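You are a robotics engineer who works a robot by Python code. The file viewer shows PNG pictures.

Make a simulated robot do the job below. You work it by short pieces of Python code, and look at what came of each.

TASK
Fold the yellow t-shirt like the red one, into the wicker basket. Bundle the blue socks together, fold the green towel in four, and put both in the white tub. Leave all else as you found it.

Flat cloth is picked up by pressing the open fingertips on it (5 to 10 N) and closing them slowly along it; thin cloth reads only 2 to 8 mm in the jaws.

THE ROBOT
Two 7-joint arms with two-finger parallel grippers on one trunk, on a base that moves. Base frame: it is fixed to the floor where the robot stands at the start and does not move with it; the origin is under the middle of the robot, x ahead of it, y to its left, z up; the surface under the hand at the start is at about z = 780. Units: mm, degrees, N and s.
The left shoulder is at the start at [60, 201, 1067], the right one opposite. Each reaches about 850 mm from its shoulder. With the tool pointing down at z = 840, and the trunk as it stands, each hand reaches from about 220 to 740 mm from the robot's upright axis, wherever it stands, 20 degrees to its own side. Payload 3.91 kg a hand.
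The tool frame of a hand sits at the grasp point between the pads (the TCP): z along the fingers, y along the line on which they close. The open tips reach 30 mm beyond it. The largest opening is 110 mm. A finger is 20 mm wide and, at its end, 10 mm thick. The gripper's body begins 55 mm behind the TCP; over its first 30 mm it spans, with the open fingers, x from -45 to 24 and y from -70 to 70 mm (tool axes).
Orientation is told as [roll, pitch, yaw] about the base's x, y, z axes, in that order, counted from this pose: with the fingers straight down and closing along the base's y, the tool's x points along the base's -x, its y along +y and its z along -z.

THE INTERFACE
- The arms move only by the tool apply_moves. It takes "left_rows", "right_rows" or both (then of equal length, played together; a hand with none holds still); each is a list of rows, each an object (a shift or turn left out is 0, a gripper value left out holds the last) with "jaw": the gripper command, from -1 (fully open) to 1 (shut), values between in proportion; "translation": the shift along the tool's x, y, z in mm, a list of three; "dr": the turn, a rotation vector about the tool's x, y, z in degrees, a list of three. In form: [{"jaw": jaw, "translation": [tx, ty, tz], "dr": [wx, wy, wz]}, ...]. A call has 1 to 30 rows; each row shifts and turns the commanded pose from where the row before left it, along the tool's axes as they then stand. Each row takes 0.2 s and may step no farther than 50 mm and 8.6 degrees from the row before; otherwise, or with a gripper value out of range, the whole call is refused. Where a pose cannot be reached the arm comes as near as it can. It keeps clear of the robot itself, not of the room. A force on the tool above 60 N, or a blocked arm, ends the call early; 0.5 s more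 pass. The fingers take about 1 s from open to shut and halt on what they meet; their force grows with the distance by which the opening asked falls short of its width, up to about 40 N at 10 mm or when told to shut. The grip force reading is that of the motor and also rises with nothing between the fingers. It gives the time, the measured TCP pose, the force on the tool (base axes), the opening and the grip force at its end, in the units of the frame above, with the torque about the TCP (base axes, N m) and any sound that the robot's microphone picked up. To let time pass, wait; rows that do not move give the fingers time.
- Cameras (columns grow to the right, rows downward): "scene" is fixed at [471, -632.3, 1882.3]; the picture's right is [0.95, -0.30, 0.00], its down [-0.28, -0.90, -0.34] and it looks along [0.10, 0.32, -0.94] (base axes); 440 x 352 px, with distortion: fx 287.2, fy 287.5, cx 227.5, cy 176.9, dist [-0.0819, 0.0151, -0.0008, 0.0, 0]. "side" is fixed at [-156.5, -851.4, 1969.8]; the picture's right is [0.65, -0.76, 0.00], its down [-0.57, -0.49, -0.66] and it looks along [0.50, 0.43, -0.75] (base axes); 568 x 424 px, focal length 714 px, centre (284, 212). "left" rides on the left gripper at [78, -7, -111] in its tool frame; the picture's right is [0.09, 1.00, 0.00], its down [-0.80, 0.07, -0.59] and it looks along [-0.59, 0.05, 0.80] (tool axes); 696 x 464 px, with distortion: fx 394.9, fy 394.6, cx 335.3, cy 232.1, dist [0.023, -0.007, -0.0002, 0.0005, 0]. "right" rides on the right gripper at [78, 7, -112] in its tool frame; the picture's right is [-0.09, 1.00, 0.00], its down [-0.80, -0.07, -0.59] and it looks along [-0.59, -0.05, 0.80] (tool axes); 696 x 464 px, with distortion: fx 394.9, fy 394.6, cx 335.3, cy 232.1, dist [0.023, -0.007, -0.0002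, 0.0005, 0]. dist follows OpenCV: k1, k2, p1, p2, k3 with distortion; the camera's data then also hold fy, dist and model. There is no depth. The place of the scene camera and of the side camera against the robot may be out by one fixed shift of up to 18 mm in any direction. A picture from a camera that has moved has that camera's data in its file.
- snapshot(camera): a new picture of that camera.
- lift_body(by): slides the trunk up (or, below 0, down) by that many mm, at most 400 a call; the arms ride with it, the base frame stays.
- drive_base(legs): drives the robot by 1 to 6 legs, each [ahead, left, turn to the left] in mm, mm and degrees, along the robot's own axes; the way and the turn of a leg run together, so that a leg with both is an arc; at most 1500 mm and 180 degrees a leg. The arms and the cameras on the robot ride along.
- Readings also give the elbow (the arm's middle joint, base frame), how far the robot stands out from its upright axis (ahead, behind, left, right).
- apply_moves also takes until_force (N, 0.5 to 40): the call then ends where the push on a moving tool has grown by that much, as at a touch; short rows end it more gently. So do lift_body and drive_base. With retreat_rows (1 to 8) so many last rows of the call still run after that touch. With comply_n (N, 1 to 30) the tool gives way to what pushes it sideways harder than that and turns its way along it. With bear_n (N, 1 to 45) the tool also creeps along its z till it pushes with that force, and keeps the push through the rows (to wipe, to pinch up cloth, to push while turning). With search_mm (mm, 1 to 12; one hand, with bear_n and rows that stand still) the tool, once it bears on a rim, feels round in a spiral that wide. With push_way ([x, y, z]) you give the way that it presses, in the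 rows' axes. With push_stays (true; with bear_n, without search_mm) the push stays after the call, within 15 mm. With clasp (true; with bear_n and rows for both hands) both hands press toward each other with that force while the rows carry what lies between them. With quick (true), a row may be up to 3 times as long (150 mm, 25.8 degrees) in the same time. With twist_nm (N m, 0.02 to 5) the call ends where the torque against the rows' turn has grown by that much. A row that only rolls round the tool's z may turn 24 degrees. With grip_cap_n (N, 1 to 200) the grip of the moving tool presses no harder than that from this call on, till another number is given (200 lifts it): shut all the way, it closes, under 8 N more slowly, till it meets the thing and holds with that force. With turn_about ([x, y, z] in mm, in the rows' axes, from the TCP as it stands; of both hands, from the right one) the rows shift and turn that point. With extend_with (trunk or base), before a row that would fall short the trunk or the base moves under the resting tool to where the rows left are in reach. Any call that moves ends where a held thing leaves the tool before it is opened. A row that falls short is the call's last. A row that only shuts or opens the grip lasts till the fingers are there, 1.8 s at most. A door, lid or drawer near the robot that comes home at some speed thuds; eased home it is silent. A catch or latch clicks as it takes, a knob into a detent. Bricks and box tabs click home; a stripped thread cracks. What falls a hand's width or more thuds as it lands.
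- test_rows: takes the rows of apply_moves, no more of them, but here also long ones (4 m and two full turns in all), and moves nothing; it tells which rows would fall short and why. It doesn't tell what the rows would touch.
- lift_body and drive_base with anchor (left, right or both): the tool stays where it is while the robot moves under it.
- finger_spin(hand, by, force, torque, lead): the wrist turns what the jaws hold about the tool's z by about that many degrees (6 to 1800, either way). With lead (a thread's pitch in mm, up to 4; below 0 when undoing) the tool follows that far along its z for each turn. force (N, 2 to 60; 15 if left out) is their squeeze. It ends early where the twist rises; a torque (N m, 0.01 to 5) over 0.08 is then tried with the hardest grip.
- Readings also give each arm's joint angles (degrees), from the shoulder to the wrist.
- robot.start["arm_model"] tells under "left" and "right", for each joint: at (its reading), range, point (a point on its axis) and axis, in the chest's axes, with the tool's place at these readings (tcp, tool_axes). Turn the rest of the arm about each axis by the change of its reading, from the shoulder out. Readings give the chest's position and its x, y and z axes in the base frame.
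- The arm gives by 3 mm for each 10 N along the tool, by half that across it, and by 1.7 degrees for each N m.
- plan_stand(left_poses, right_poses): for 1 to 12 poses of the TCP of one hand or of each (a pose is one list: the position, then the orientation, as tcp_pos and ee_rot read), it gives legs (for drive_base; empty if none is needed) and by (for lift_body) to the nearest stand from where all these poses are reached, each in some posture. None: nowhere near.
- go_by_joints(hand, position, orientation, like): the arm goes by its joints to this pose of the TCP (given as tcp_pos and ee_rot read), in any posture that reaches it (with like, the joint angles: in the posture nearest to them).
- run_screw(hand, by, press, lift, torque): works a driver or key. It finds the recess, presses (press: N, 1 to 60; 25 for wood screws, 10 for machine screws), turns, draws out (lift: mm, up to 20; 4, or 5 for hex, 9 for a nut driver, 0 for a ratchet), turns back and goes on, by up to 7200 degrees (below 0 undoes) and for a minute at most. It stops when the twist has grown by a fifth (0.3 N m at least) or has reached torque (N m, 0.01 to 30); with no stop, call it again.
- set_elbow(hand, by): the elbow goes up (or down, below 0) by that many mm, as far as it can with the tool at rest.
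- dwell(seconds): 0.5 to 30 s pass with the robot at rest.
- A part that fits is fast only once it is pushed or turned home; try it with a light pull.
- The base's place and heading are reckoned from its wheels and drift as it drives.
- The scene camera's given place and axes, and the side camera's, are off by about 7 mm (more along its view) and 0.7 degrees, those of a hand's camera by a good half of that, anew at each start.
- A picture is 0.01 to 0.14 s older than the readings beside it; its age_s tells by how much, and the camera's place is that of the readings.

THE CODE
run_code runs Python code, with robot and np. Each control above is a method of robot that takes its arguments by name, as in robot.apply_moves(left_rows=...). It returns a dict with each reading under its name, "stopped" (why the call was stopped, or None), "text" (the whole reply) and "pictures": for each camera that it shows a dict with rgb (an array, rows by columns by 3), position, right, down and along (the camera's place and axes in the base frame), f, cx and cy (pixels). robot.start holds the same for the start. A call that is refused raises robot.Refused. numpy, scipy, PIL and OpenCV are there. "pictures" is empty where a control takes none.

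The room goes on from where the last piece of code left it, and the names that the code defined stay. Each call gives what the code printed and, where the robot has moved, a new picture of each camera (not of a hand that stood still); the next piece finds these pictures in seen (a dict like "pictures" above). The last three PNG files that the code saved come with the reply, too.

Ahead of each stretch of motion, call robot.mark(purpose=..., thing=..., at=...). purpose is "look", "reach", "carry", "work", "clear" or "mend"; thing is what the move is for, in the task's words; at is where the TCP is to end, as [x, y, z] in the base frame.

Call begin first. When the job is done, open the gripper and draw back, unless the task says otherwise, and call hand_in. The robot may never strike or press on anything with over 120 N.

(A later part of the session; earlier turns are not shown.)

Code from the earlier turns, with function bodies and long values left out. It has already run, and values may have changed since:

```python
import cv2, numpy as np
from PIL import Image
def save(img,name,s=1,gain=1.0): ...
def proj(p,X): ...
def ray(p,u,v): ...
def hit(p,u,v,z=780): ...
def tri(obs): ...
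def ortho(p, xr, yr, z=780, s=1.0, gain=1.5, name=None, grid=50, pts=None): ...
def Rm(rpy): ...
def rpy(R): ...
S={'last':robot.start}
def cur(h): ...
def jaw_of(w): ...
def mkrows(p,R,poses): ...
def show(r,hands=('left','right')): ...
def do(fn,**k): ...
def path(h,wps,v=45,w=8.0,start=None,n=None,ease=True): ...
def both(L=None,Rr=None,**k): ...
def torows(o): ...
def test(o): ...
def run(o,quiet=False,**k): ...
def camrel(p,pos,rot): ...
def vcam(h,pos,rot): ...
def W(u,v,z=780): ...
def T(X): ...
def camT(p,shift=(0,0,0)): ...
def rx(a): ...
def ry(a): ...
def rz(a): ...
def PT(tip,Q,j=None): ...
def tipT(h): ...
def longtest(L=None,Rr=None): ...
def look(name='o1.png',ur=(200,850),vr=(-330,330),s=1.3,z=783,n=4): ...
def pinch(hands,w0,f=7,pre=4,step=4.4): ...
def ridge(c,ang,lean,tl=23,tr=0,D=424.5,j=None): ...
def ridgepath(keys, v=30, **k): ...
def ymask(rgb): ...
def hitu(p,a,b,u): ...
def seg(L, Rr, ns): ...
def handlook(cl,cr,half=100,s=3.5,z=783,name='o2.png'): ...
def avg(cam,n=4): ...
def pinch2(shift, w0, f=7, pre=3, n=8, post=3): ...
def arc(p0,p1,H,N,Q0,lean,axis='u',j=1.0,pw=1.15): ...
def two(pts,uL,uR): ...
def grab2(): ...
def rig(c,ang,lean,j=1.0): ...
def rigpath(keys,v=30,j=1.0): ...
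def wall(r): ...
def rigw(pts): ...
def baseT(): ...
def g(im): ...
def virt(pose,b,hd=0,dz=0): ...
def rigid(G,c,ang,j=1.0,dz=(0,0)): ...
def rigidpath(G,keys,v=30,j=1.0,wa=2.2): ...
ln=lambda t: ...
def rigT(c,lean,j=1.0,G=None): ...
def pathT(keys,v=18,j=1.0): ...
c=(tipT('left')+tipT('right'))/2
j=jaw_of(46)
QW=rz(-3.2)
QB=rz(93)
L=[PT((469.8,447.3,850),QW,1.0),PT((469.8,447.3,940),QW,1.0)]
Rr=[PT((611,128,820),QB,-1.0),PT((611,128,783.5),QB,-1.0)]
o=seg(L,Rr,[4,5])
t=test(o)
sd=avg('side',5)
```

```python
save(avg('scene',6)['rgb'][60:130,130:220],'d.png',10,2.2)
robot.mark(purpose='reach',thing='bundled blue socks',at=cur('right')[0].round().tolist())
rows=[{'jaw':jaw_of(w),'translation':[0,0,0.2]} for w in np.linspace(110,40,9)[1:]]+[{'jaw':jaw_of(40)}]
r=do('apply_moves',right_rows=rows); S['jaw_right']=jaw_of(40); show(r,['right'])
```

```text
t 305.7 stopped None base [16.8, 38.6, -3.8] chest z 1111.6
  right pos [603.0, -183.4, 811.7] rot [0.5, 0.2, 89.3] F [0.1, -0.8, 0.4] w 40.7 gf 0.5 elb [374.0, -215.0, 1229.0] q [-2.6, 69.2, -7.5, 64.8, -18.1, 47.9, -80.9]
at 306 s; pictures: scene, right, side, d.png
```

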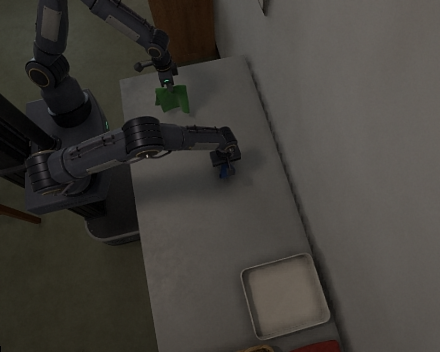

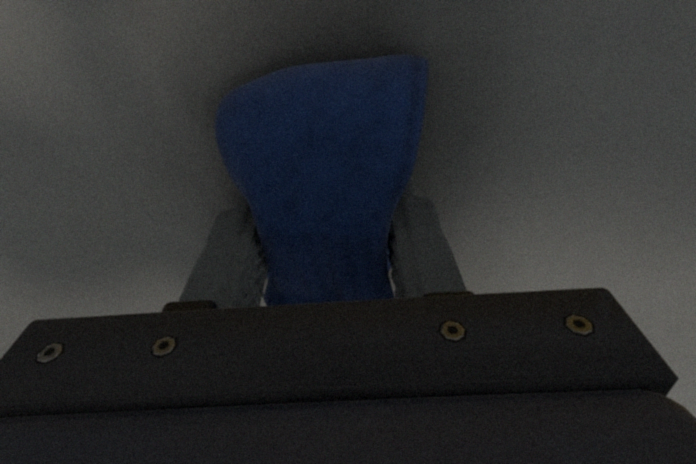

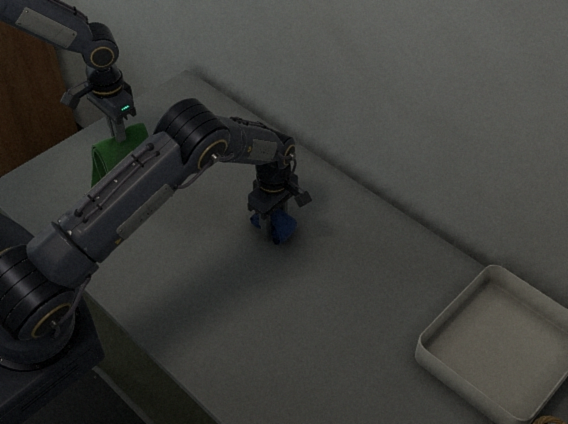

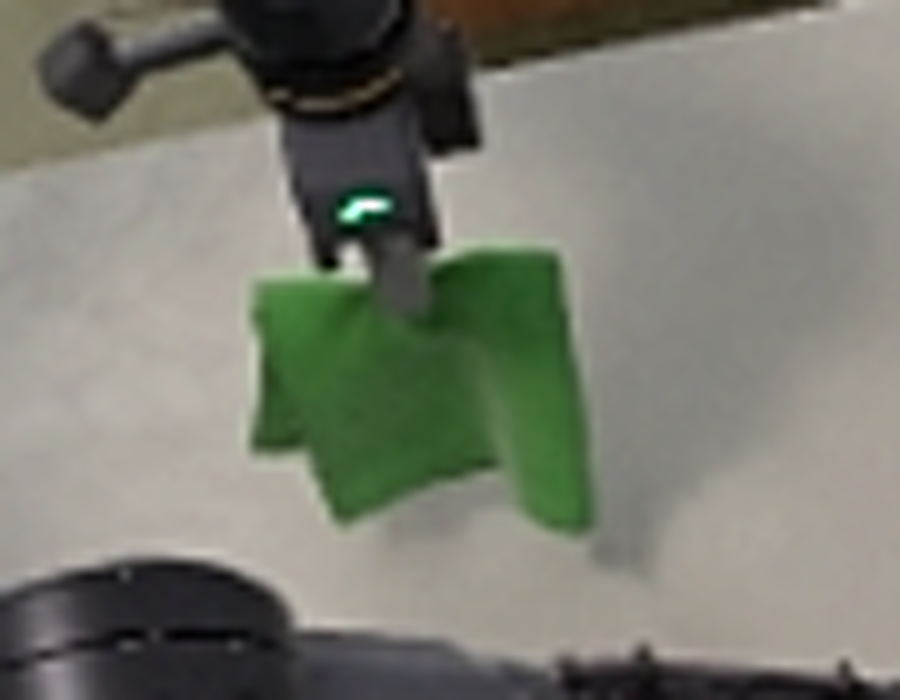

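```python
r=do('apply_moves',right_rows=[{'jaw':1.0}],grip_cap_n=5); S['jaw_right']=1.0; show(r,['right'])
if r['right_gripper_width']>6:
    Rr=[PT((611,128,840),QB,1.0),PT((560,70,900),QB,1.0)]
    o=seg(None,Rr,[4,3]); t=test(o)
    robot.mark(purpose='carry',thing='bundled blue socks and folded green towel',at=W(608,-440,815).round().tolist())
    r=run(o)
    sd=avg('side',5); save(sd['rgb'][90:290,40:340],'c.png',4,2.3)
```

```text
t 308.3 stopped None base [16.8, 38.6, -3.8] chest z 1111.7
  right pos [602.5, -183.3, 811.7] rot [0.2, 0.2, 89.4] F [0.1, -0.7, 0.8] w 19.8 gf 3.6 elb [374.0, -216.0, 1230.0] q [-2.6, 69.1, -7.5, 65.3, -18.2, 47.3, -80.8]
every row is in reach
t 310.5 stopped None base [16.8, 38.6, -3.7] chest z 1112.5
  right pos [547.9, -239.6, 929.6] rot [0.1, 0.1, 89.4] F [0.8, -1.1, -0.8] w 19.4 gf 3.2 elb [303.0, -253.0, 1332.0] q [-2.2, 47.1, -8.8, 82.2, -17.8, 51.0, -85.9]
at 312 s; pictures: scene, right, side, c.png
```

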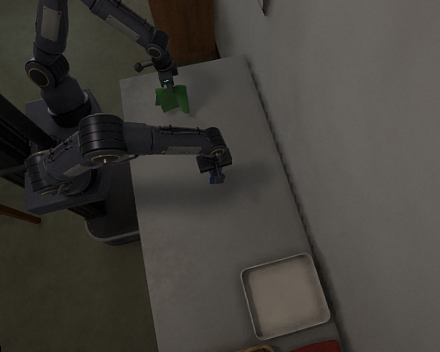

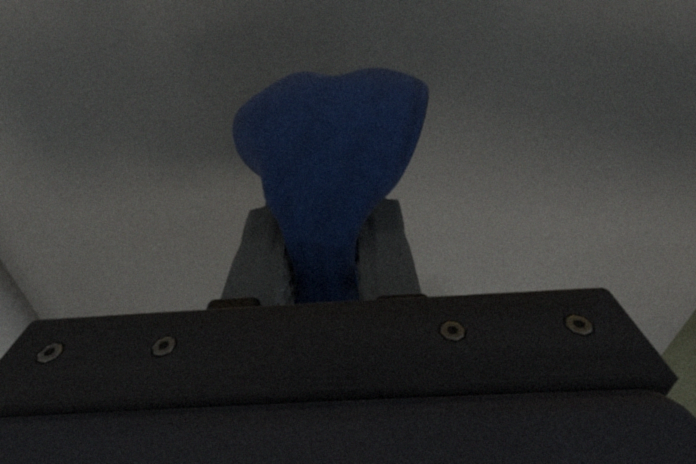

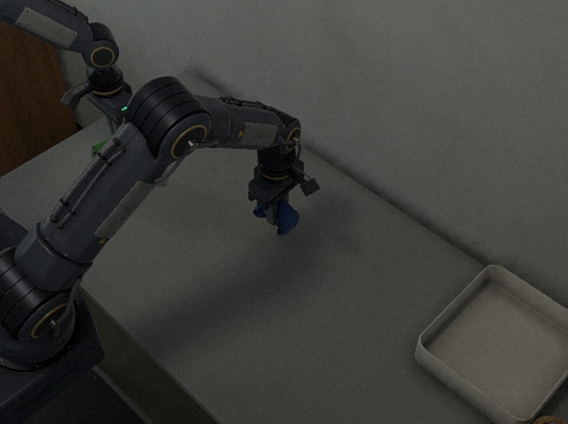

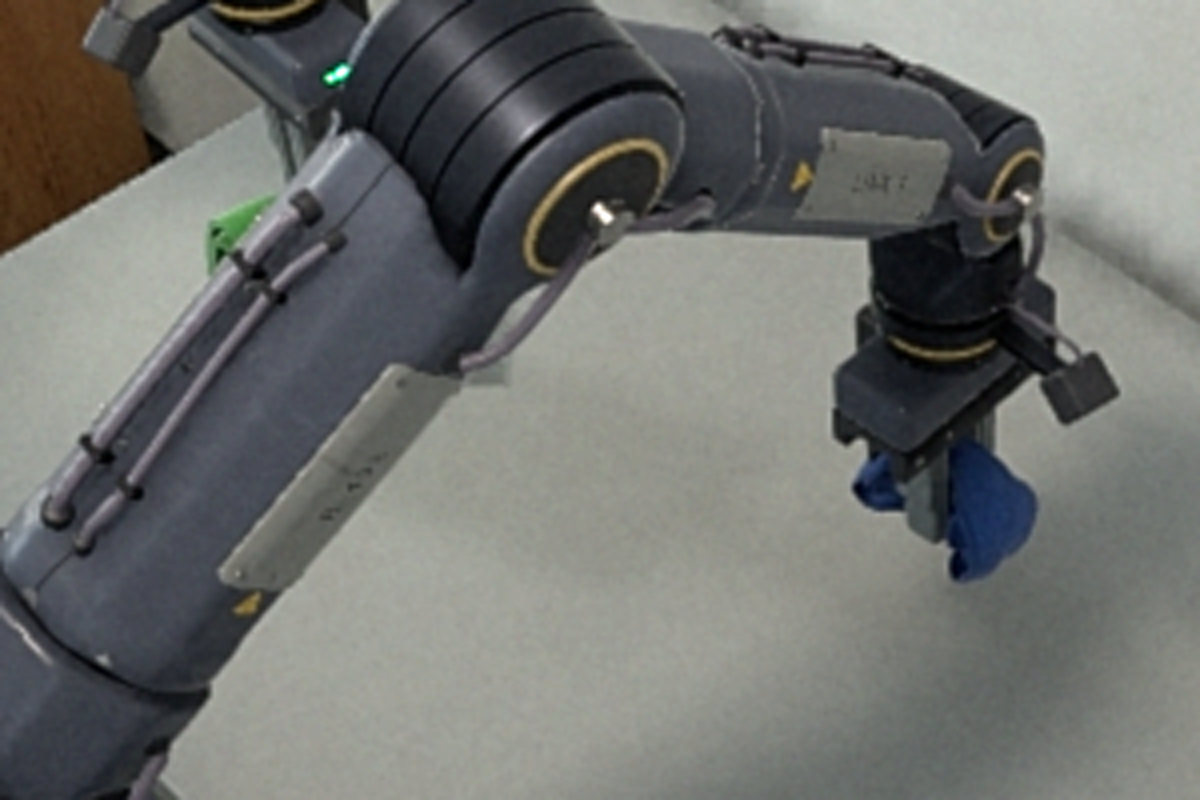

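```python
Y=rz(90)
L=[PT((560,225,995),ry(-12)@Y,1.0)]; Rr=[PT((430,-5,910),QB,1.0)]
o=seg(L,Rr,[13]); t=test(o)
if 'every row' in t['text']:
    r=run(o)
    b0,h0=baseT(); d=rz(-h0)@np.array([95-b0[0],-255-b0[1],0])
    r=do('drive_base',legs=[[float(d[0]),float(d[1]),0]]); show(r); print(baseT(),tipT('left'),tipT('right'))
    pr=camT(avg('right',3)); pl=camT(avg('left',3))
    Image.fromarray(np.hstack([ortho(p,(480,880),(-620,-200),s=1.9,z=836,gain=g) for p,g in ((pl,1.5),(pr,1.8))])).save('o1.png')
    sd=avg('side',5); save(sd['rgb'][180:424,300:568],'c.png',4,2.0)
```

```text
every row is in reach
t 318.7 stopped None base [16.8, 38.6, -3.8] chest z 1112.5
  left pos [550.9, -83.3, 1024.4] rot [-12.1, 0.0, 86.4] F [-0.2, -0.1, 0.0] w 6.8 gf 33.7 elb [255.0, 60.0, 1349.0] q [-53.0, 60.6, -34.2, 69.5, 7.2, 55.8, 118.4]
  right pos [413.1, -306.8, 939.4] rot [0.0, -0.4, 89.4] F [0.2, -1.0, -0.7] w 19.4 gf 3.3 elb [212.0, -295.0, 1386.0] q [6.2, 28.4, -11.3, 109.0, -21.7, 39.5, -93.0]
t 322.7 stopped None base [58.2, -541.5, -4.7] chest z 1112.6
  left pos [596.1, -665.6, 1024.4] rot [-12.2, 0.0, 85.9] F [-0.1, 0.0, -0.2] w 6.8 gf 33.7 elb [301.0, -520.0, 1349.0] q [-52.9, 60.7, -34.2, 69.4, 7.2, 55.9, 118.4]
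  right pos [456.0, -887.8, 939.4] rot [0.0, -0.4, 88.9] F [0.3, -0.6, -0.8] w 19.4 gf 3.5 elb [255.0, -875.0, 1386.0] q [6.2, 28.4, -11.3, 109.0, -21.7, 39.5, -93.0]
(array([  90.48851084, -262.93702555]), -1.1) [ 641.45889403 -353.07244609  995.07752317] [ 509.23876478 -583.36637447  909.40073108]
at 324 s; pictures: scene, right, left, side, o1.png, c.png
```

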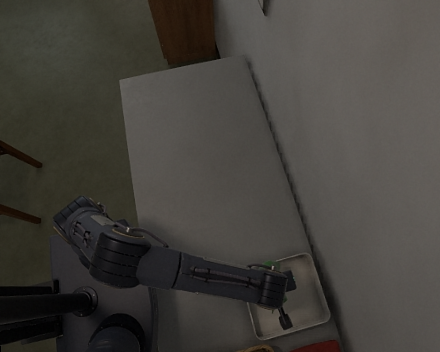

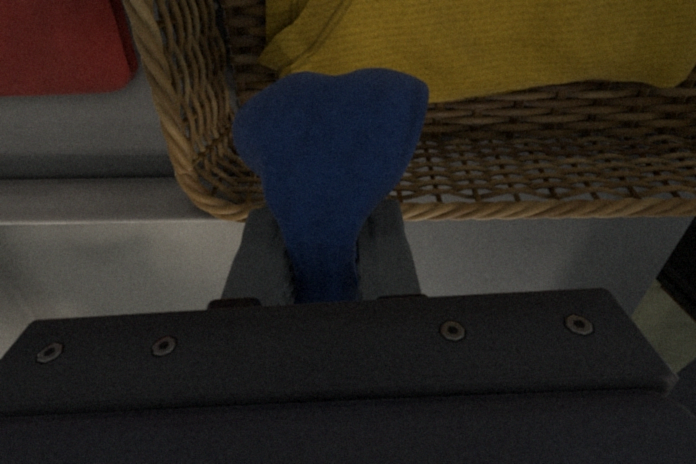

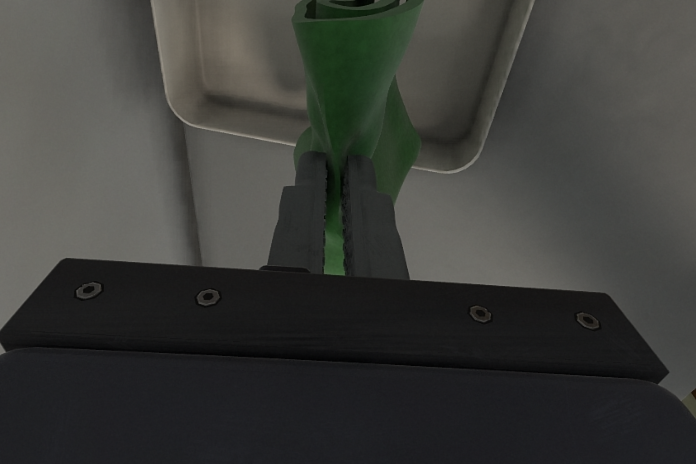

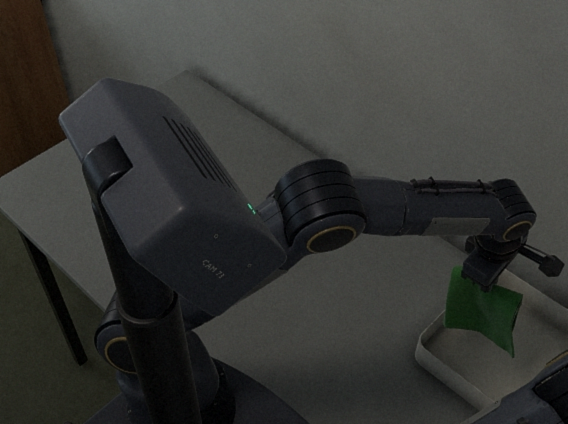

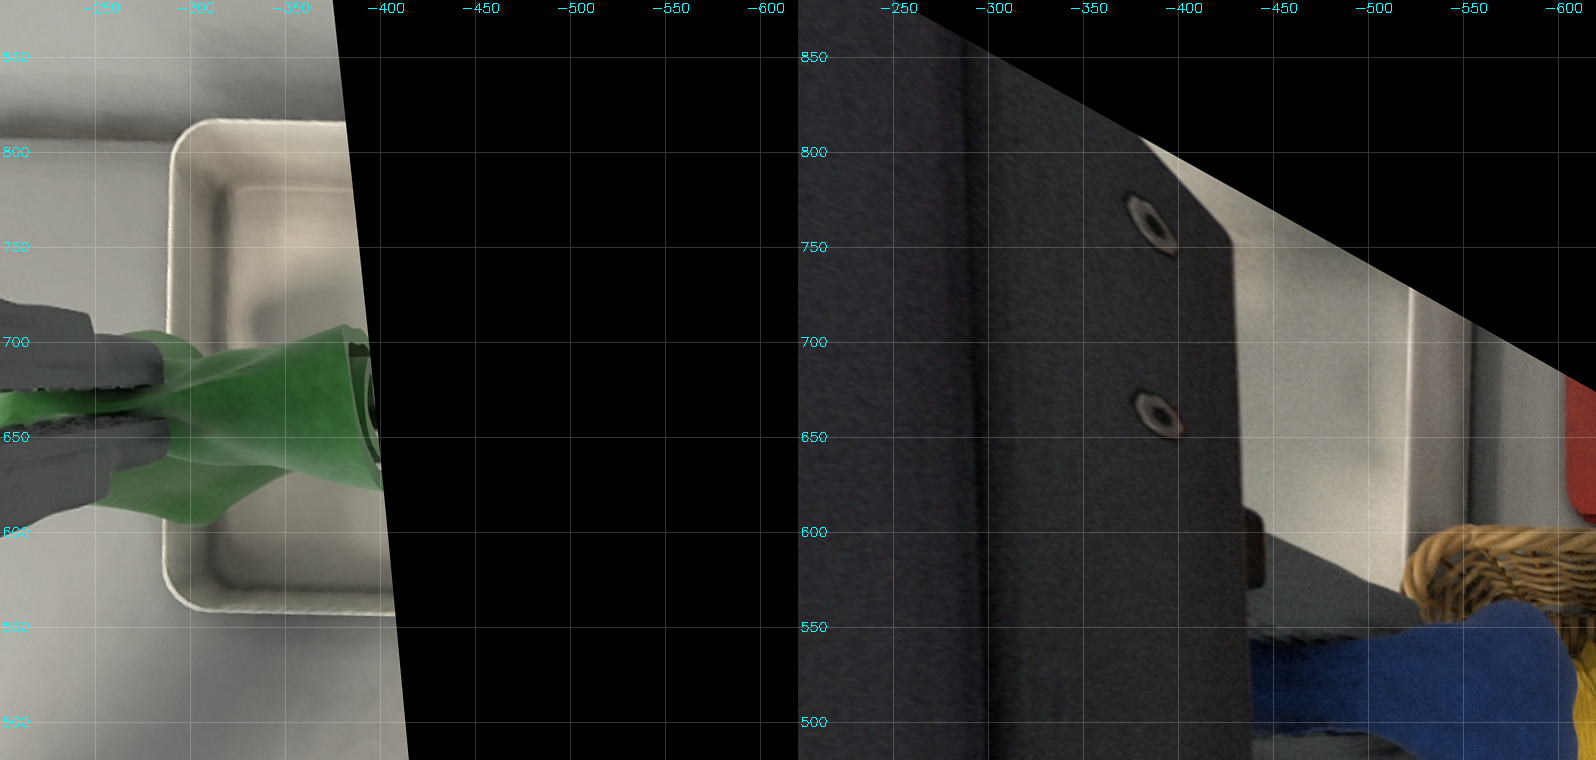

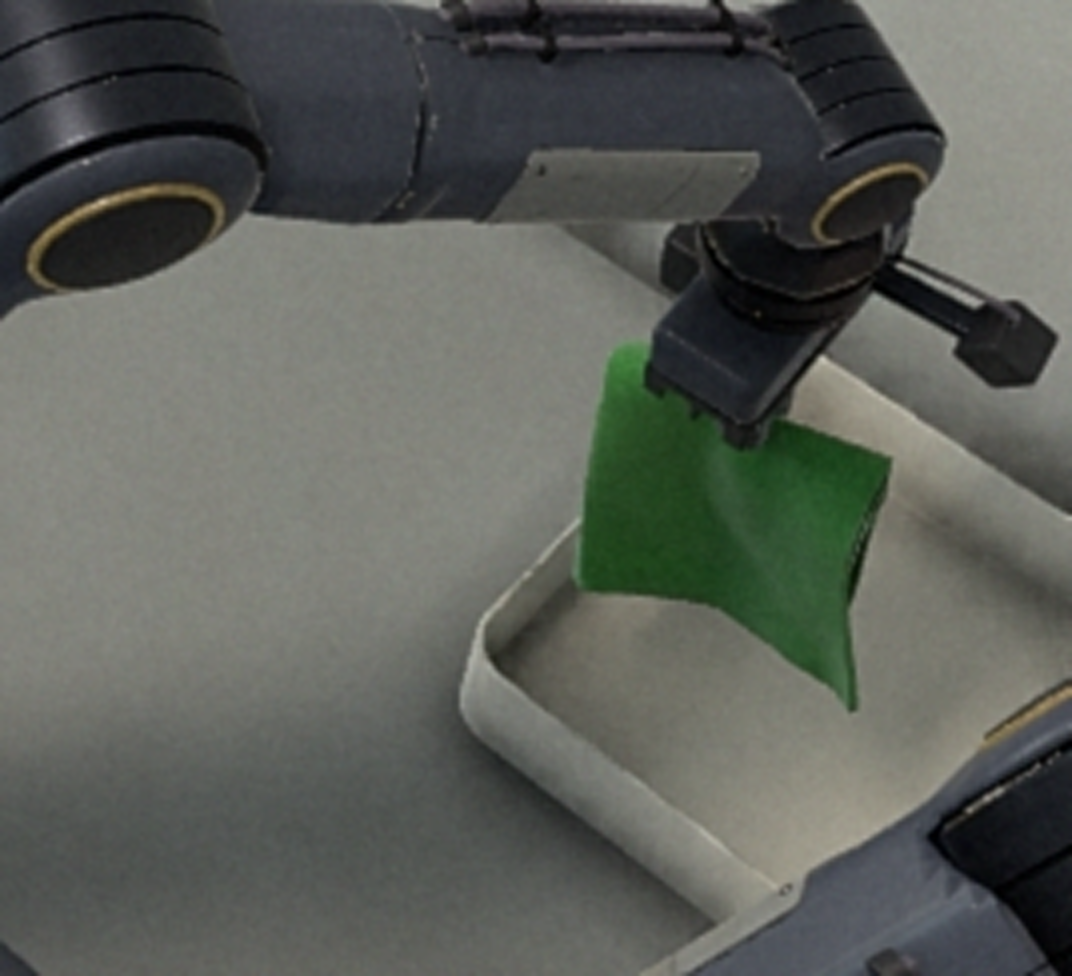

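```python
Y=rz(89); V=-376
def pw(u,z,a,j=1.0): return PT((u,V,z),ry(-a)@Y,j)
L=[pw(760,965,24),pw(782,925,27),pw(797,906,28),pw(760,890,27),pw(720,866,26),pw(680,826,25),pw(657,803,24)]
o=seg(L,None,[5,3,2,3,3,3,3]); t=test(o)
robot.mark(purpose='carry',thing='folded green towel',at=L[-1][0].round().tolist())
if 'every row' in t['text']:
    r=run(o); print(tipT('left'))
    SH={'side':(5+3,2-3,0),'scene':(2+2,19-3,0)}
    look(ur=(520,860),vr=(-560,-250),s=2.5,z=792); save(avg('left',3)['rgb'][:300],'c.png',2,1.5)
```

```text
every row is in reach
t 328.4 stopped None base [58.2, -541.5, -4.7] chest z 1112.6
  left pos [604.0, -689.2, 830.5] rot [-24.3, -0.5, 85.5] F [0.3, -0.1, 0.8] w 6.8 gf 32.3 elb [318.0, -597.0, 1242.0] q [-53.3, 83.3, -34.9, 74.0, 8.7, 22.4, 126.7]
[ 656.83331448 -376.02984902  803.1589428 ]
at 329 s; pictures: scene, left, side, o1.png, c.png
```

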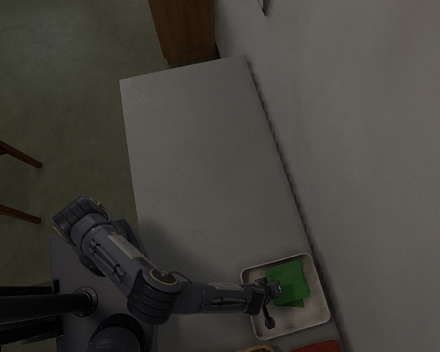

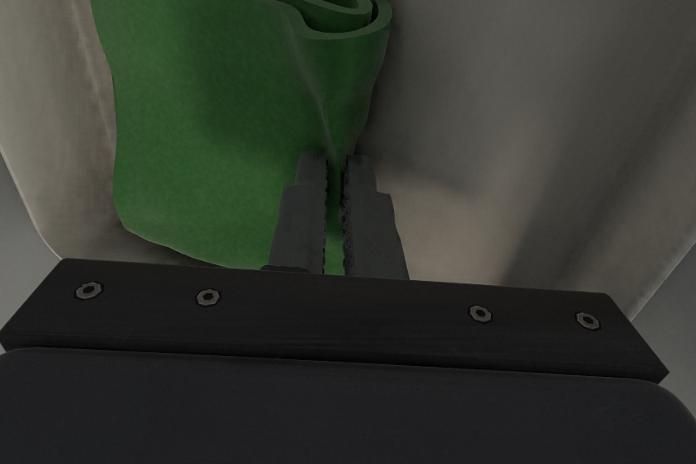

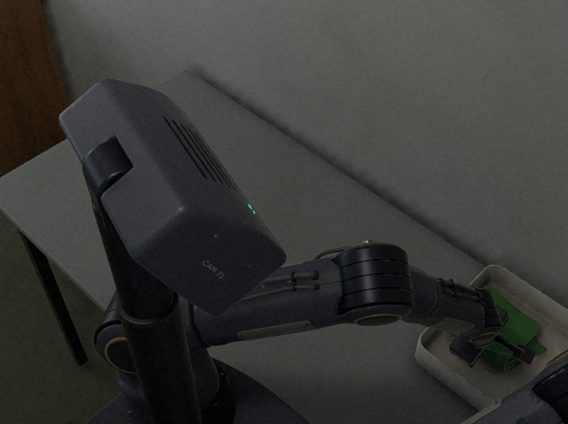

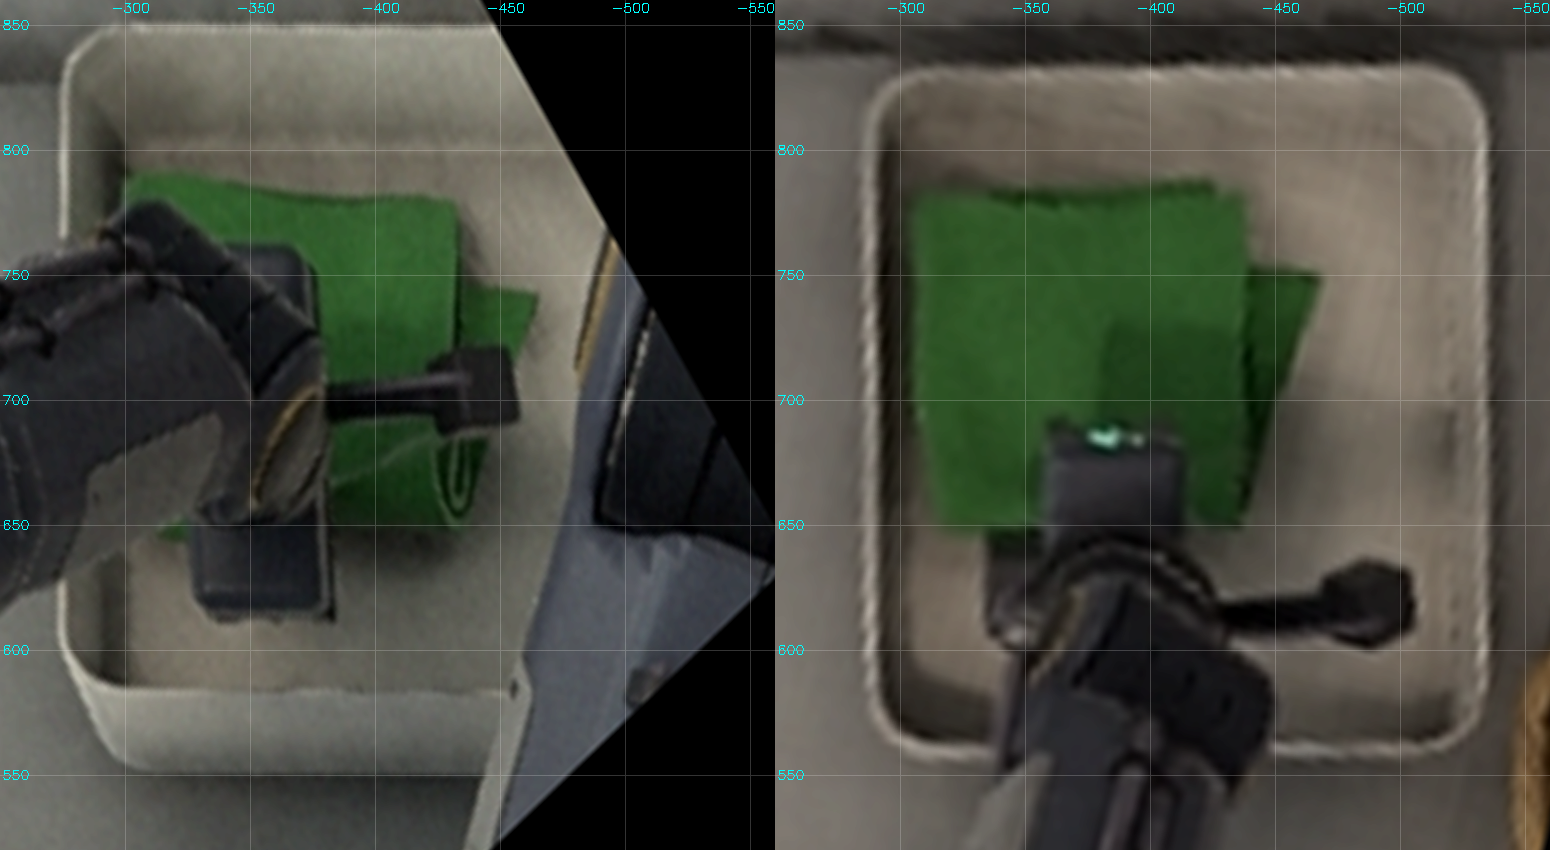

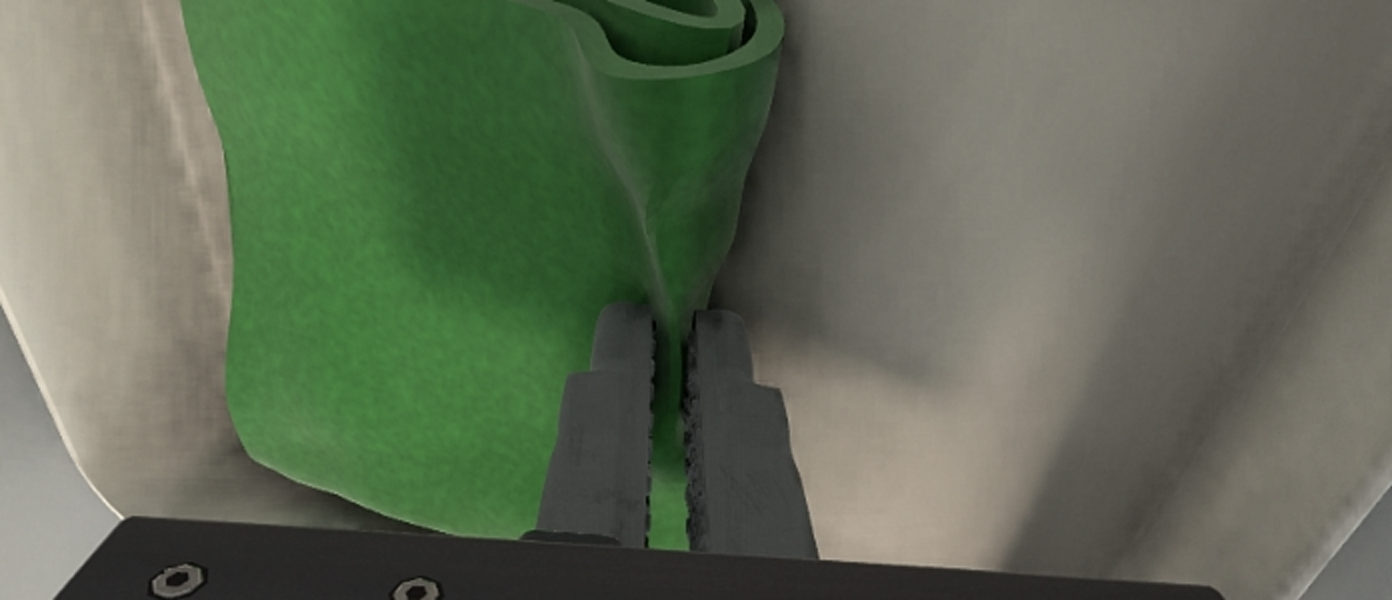

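```python
cd=camT(sd,SH['side'])
def sp(x,y): return 300+x/4-0.375,180+y/4-0.375
for n,(x,y) in dict(topL=(625,348),topR=(890,460),botL=(583,587),botM=(720,607),botR=(852,708)).items():
    print(n,[hitu(cd,*sp(x,y),u).round()[1:].tolist() for u in (600,620,640)])
print(tri([(pl,421,145),(cd,*sp(583,587))]))
s2=avg('side',8); save(s2['rgb'][270:400,440:568],'c.png',8,2.3)
```

```text
topL [[-305.0, 1039.0], [-297.0, 1012.0], [-289.0, 985.0]]
topR [[-418.0, 1073.0], [-413.0, 1047.0], [-409.0, 1021.0]]
botL [[-318.0, 873.0], [-311.0, 842.0], [-303.0, 810.0]]
botM [[-378.0, 924.0], [-372.0, 894.0], [-367.0, 864.0]]
botR [[-444.0, 919.0], [-440.0, 889.0], [-436.0, 859.0]]
(array([ 604.5074863 , -317.11729594,  865.74898494]), [array([-0.4,  0.9]), array([0.2, 0.3])])
at 329 s; pictures: c.png
```

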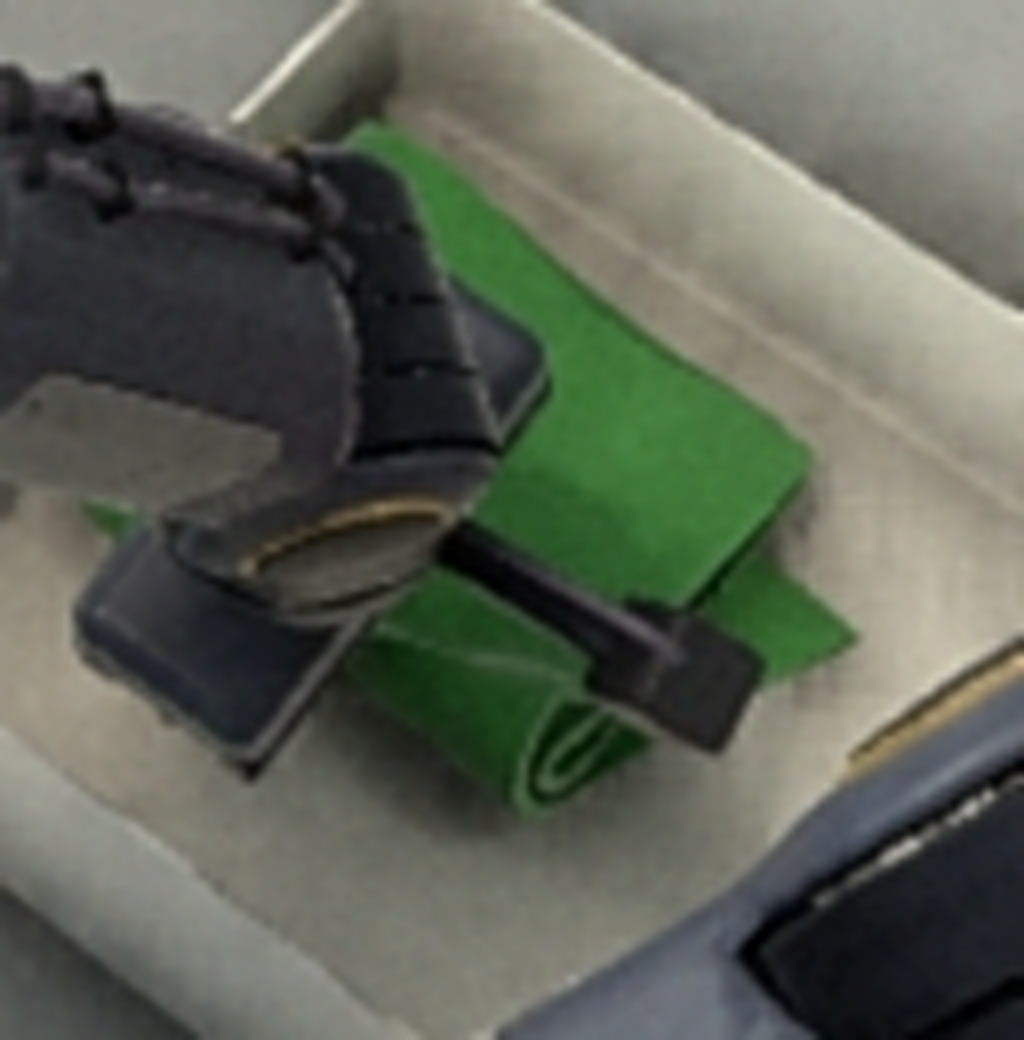

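```python
L=[pw(651,804,20,jaw_of(22)),pw(626,805,10,jaw_of(26)),pw(622,835,8,jaw_of(30)),PT((660,-400,900),ry(-8)@rz(60),jaw_of(32))]
o=seg(L,None,[4,3,2,4]); t=test(o)
robot.mark(purpose='clear',thing='folded green towel',at=L[-1][0].round().tolist())
if 'every row' in t['text']:
    r=run(o); look(ur=(520,860),vr=(-560,-250),s=2.5,z=792); handlook((715,-385),None,half=110,s=4,z=792)
```

```text
every row is in reach
t 331.5 stopped None base [58.2, -541.5, -4.7] chest z 1112.5
  left pos [615.1, -713.6, 929.5] rot [-6.8, -3.6, 56.6] F [-0.3, -0.3, -0.2] w 30.8 gf 0.1 elb [359.0, -542.0, 1270.0] q [-43.4, 75.4, -22.4, 53.7, 1.4, 57.6, 95.0]
at 332 s; pictures: scene, left, side, o1.png, o2.png
```

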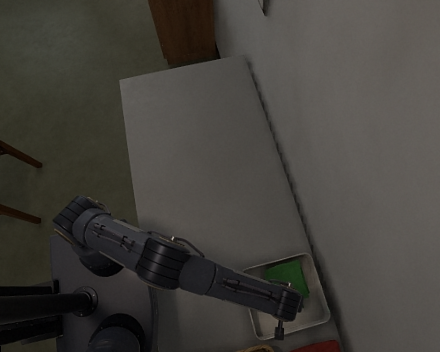

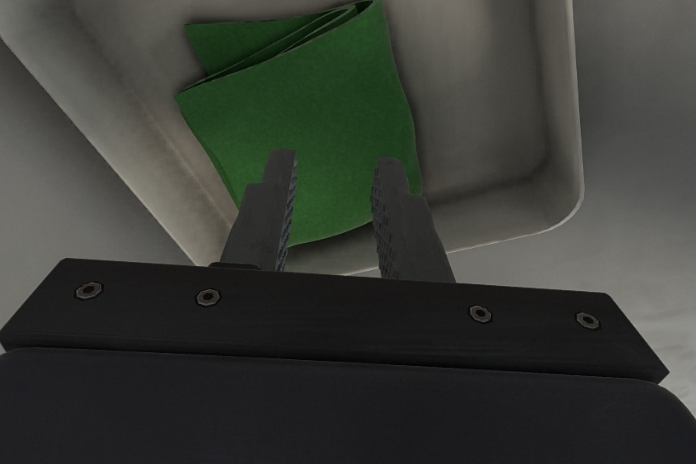

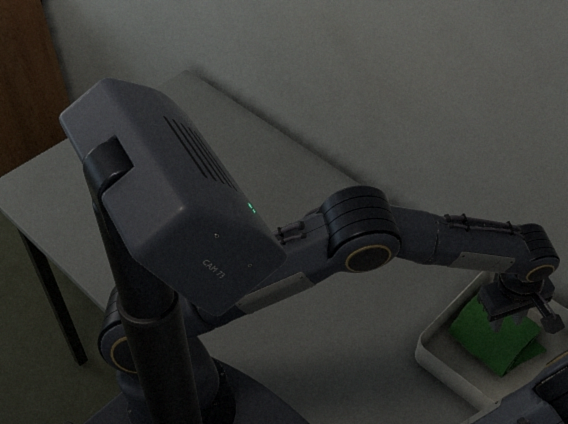

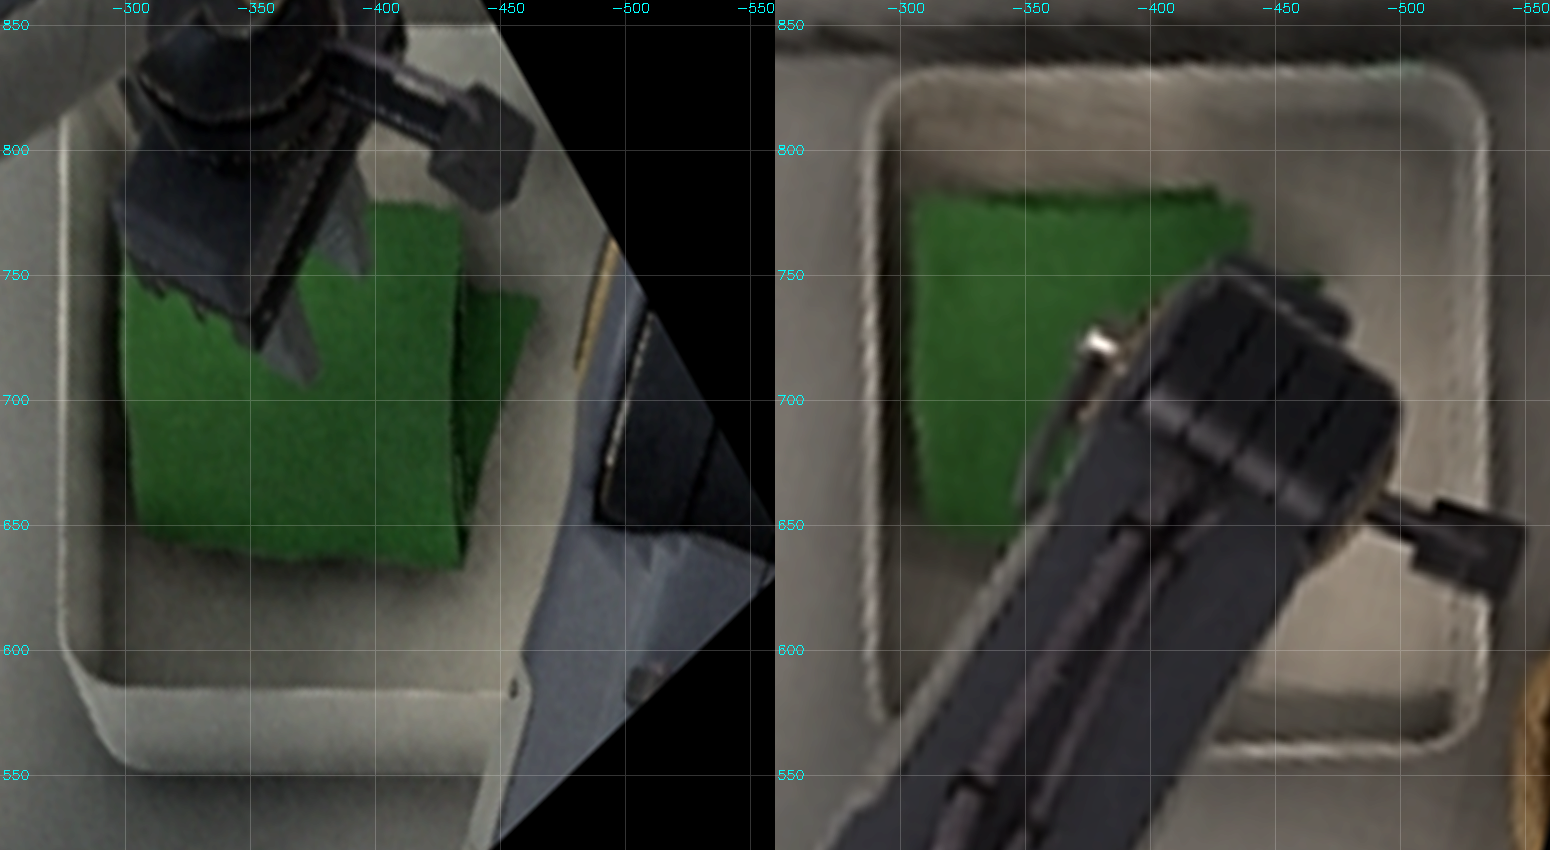

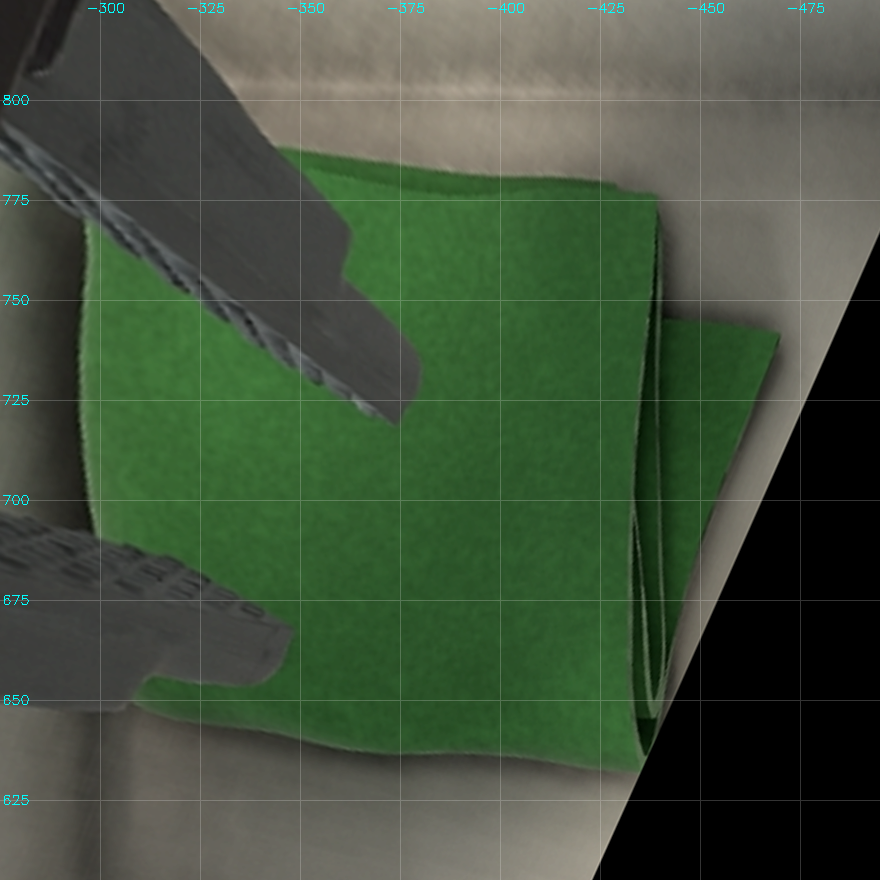

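```python
j=jaw_of(36); QF=rz(-3)@ry(-24)
L=[PT((755,-399,850),rz(5)@ry(-22),j),PT((772,-399,812),QF,j),PT((772,-399,797),QF,j)]
o=seg(L,None,[8,3,2]); t=test(o)
robot.mark(purpose='mend',thing='folded green towel',at=L[-1][0].round().tolist())
if 'every row' in t['text']:
    r=run(o)
    r=pinch2({'left':(0,-4,0)},36,f=6,pre=3,n=8)
    look(ur=(520,860),vr=(-560,-250),s=2.5,z=792)
```

```text
every row is in reach
t 334.9 stopped None base [58.2, -541.5, -4.7] chest z 1112.6
  left pos [717.8, -718.7, 826.5] rot [0.0, -24.2, -6.6] F [-0.6, 0.0, 4.3] w 35.7 gf 0.0 elb [406.0, -543.0, 1152.0] q [-32.6, 94.2, -18.1, 32.7, -15.7, 43.7, 39.6]
t 339.7 stopped None base [58.2, -541.5, -4.7] chest z 1112.6
  left pos [719.0, -723.0, 826.0] rot [0.1, -24.3, -6.6] F [0.7, 0.7, 7.5] w 7.2 gf 35.8 elb [405.0, -545.0, 1146.0] q [-32.6, 95.3, -18.0, 30.4, -15.6, 44.9, 39.6]
[array([ 773.7, -403.2,  798.7])]
at 342 s; pictures: scene, left, side, o1.png
```

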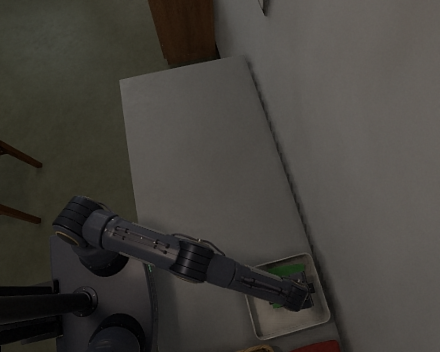

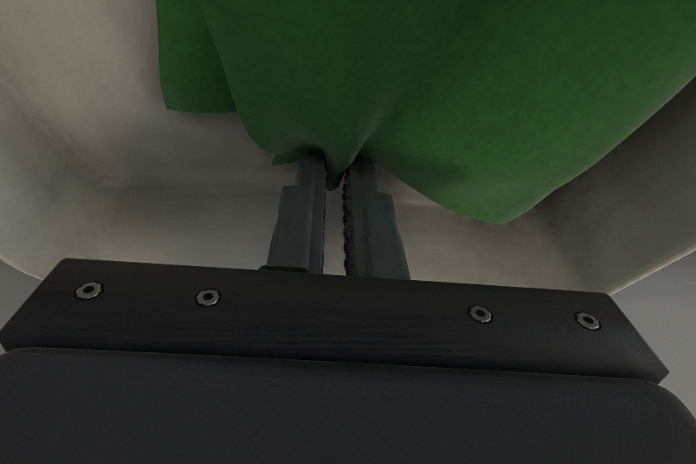

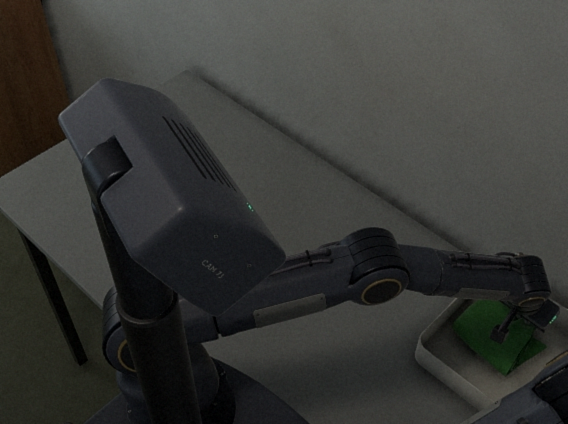

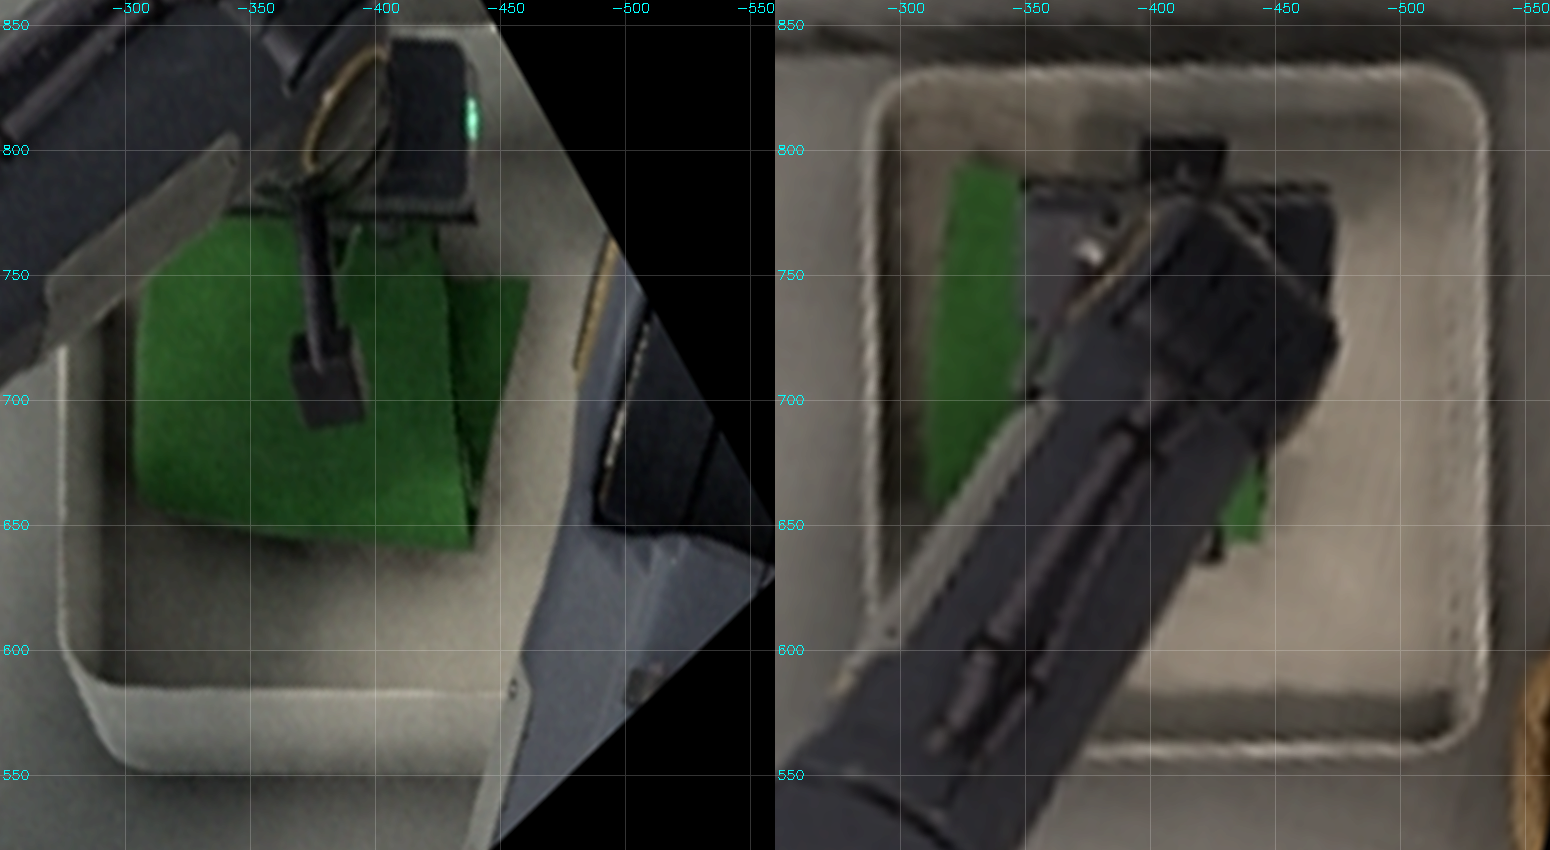

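```python
pl=camT(avg('left',3)); print(hit(pl,167,110,794))
Q2=rz(-9)@ry(-24)
L=[PT((760,-406,840),QF,1.0),PT((722,-420,868),Q2,1.0),PT((738,-427,838),Q2,1.0),PT((753,-428,810),Q2,1.0)]
o=seg(L,None,[3,3,3,3]); t=test(o)
if 'every row' in t['text']:
    r=run(o); print(tipT('left')); look(ur=(520,860),vr=(-560,-250),s=2.5,z=796); handlook((715,-385),None,half=110,s=4,z=798)
```

```text
[ 746.81354703 -463.19816001  794.        ]
every row is in reach
t 348.8 stopped None base [58.2, -541.5, -4.7] chest z 1112.6
  left pos [695.3, -744.5, 834.5] rot [-0.1, -23.8, -12.4] F [-0.4, 0.3, 0.8] w 6.8 gf 34.0 elb [397.0, -550.9, 1167.0] q [-35.2, 92.2, -16.0, 36.6, -16.1, 42.0, 36.2]
[ 751.0336339  -427.43645354  807.05125177]
at 349 s; pictures: scene, left, side, o1.png, o2.png
```

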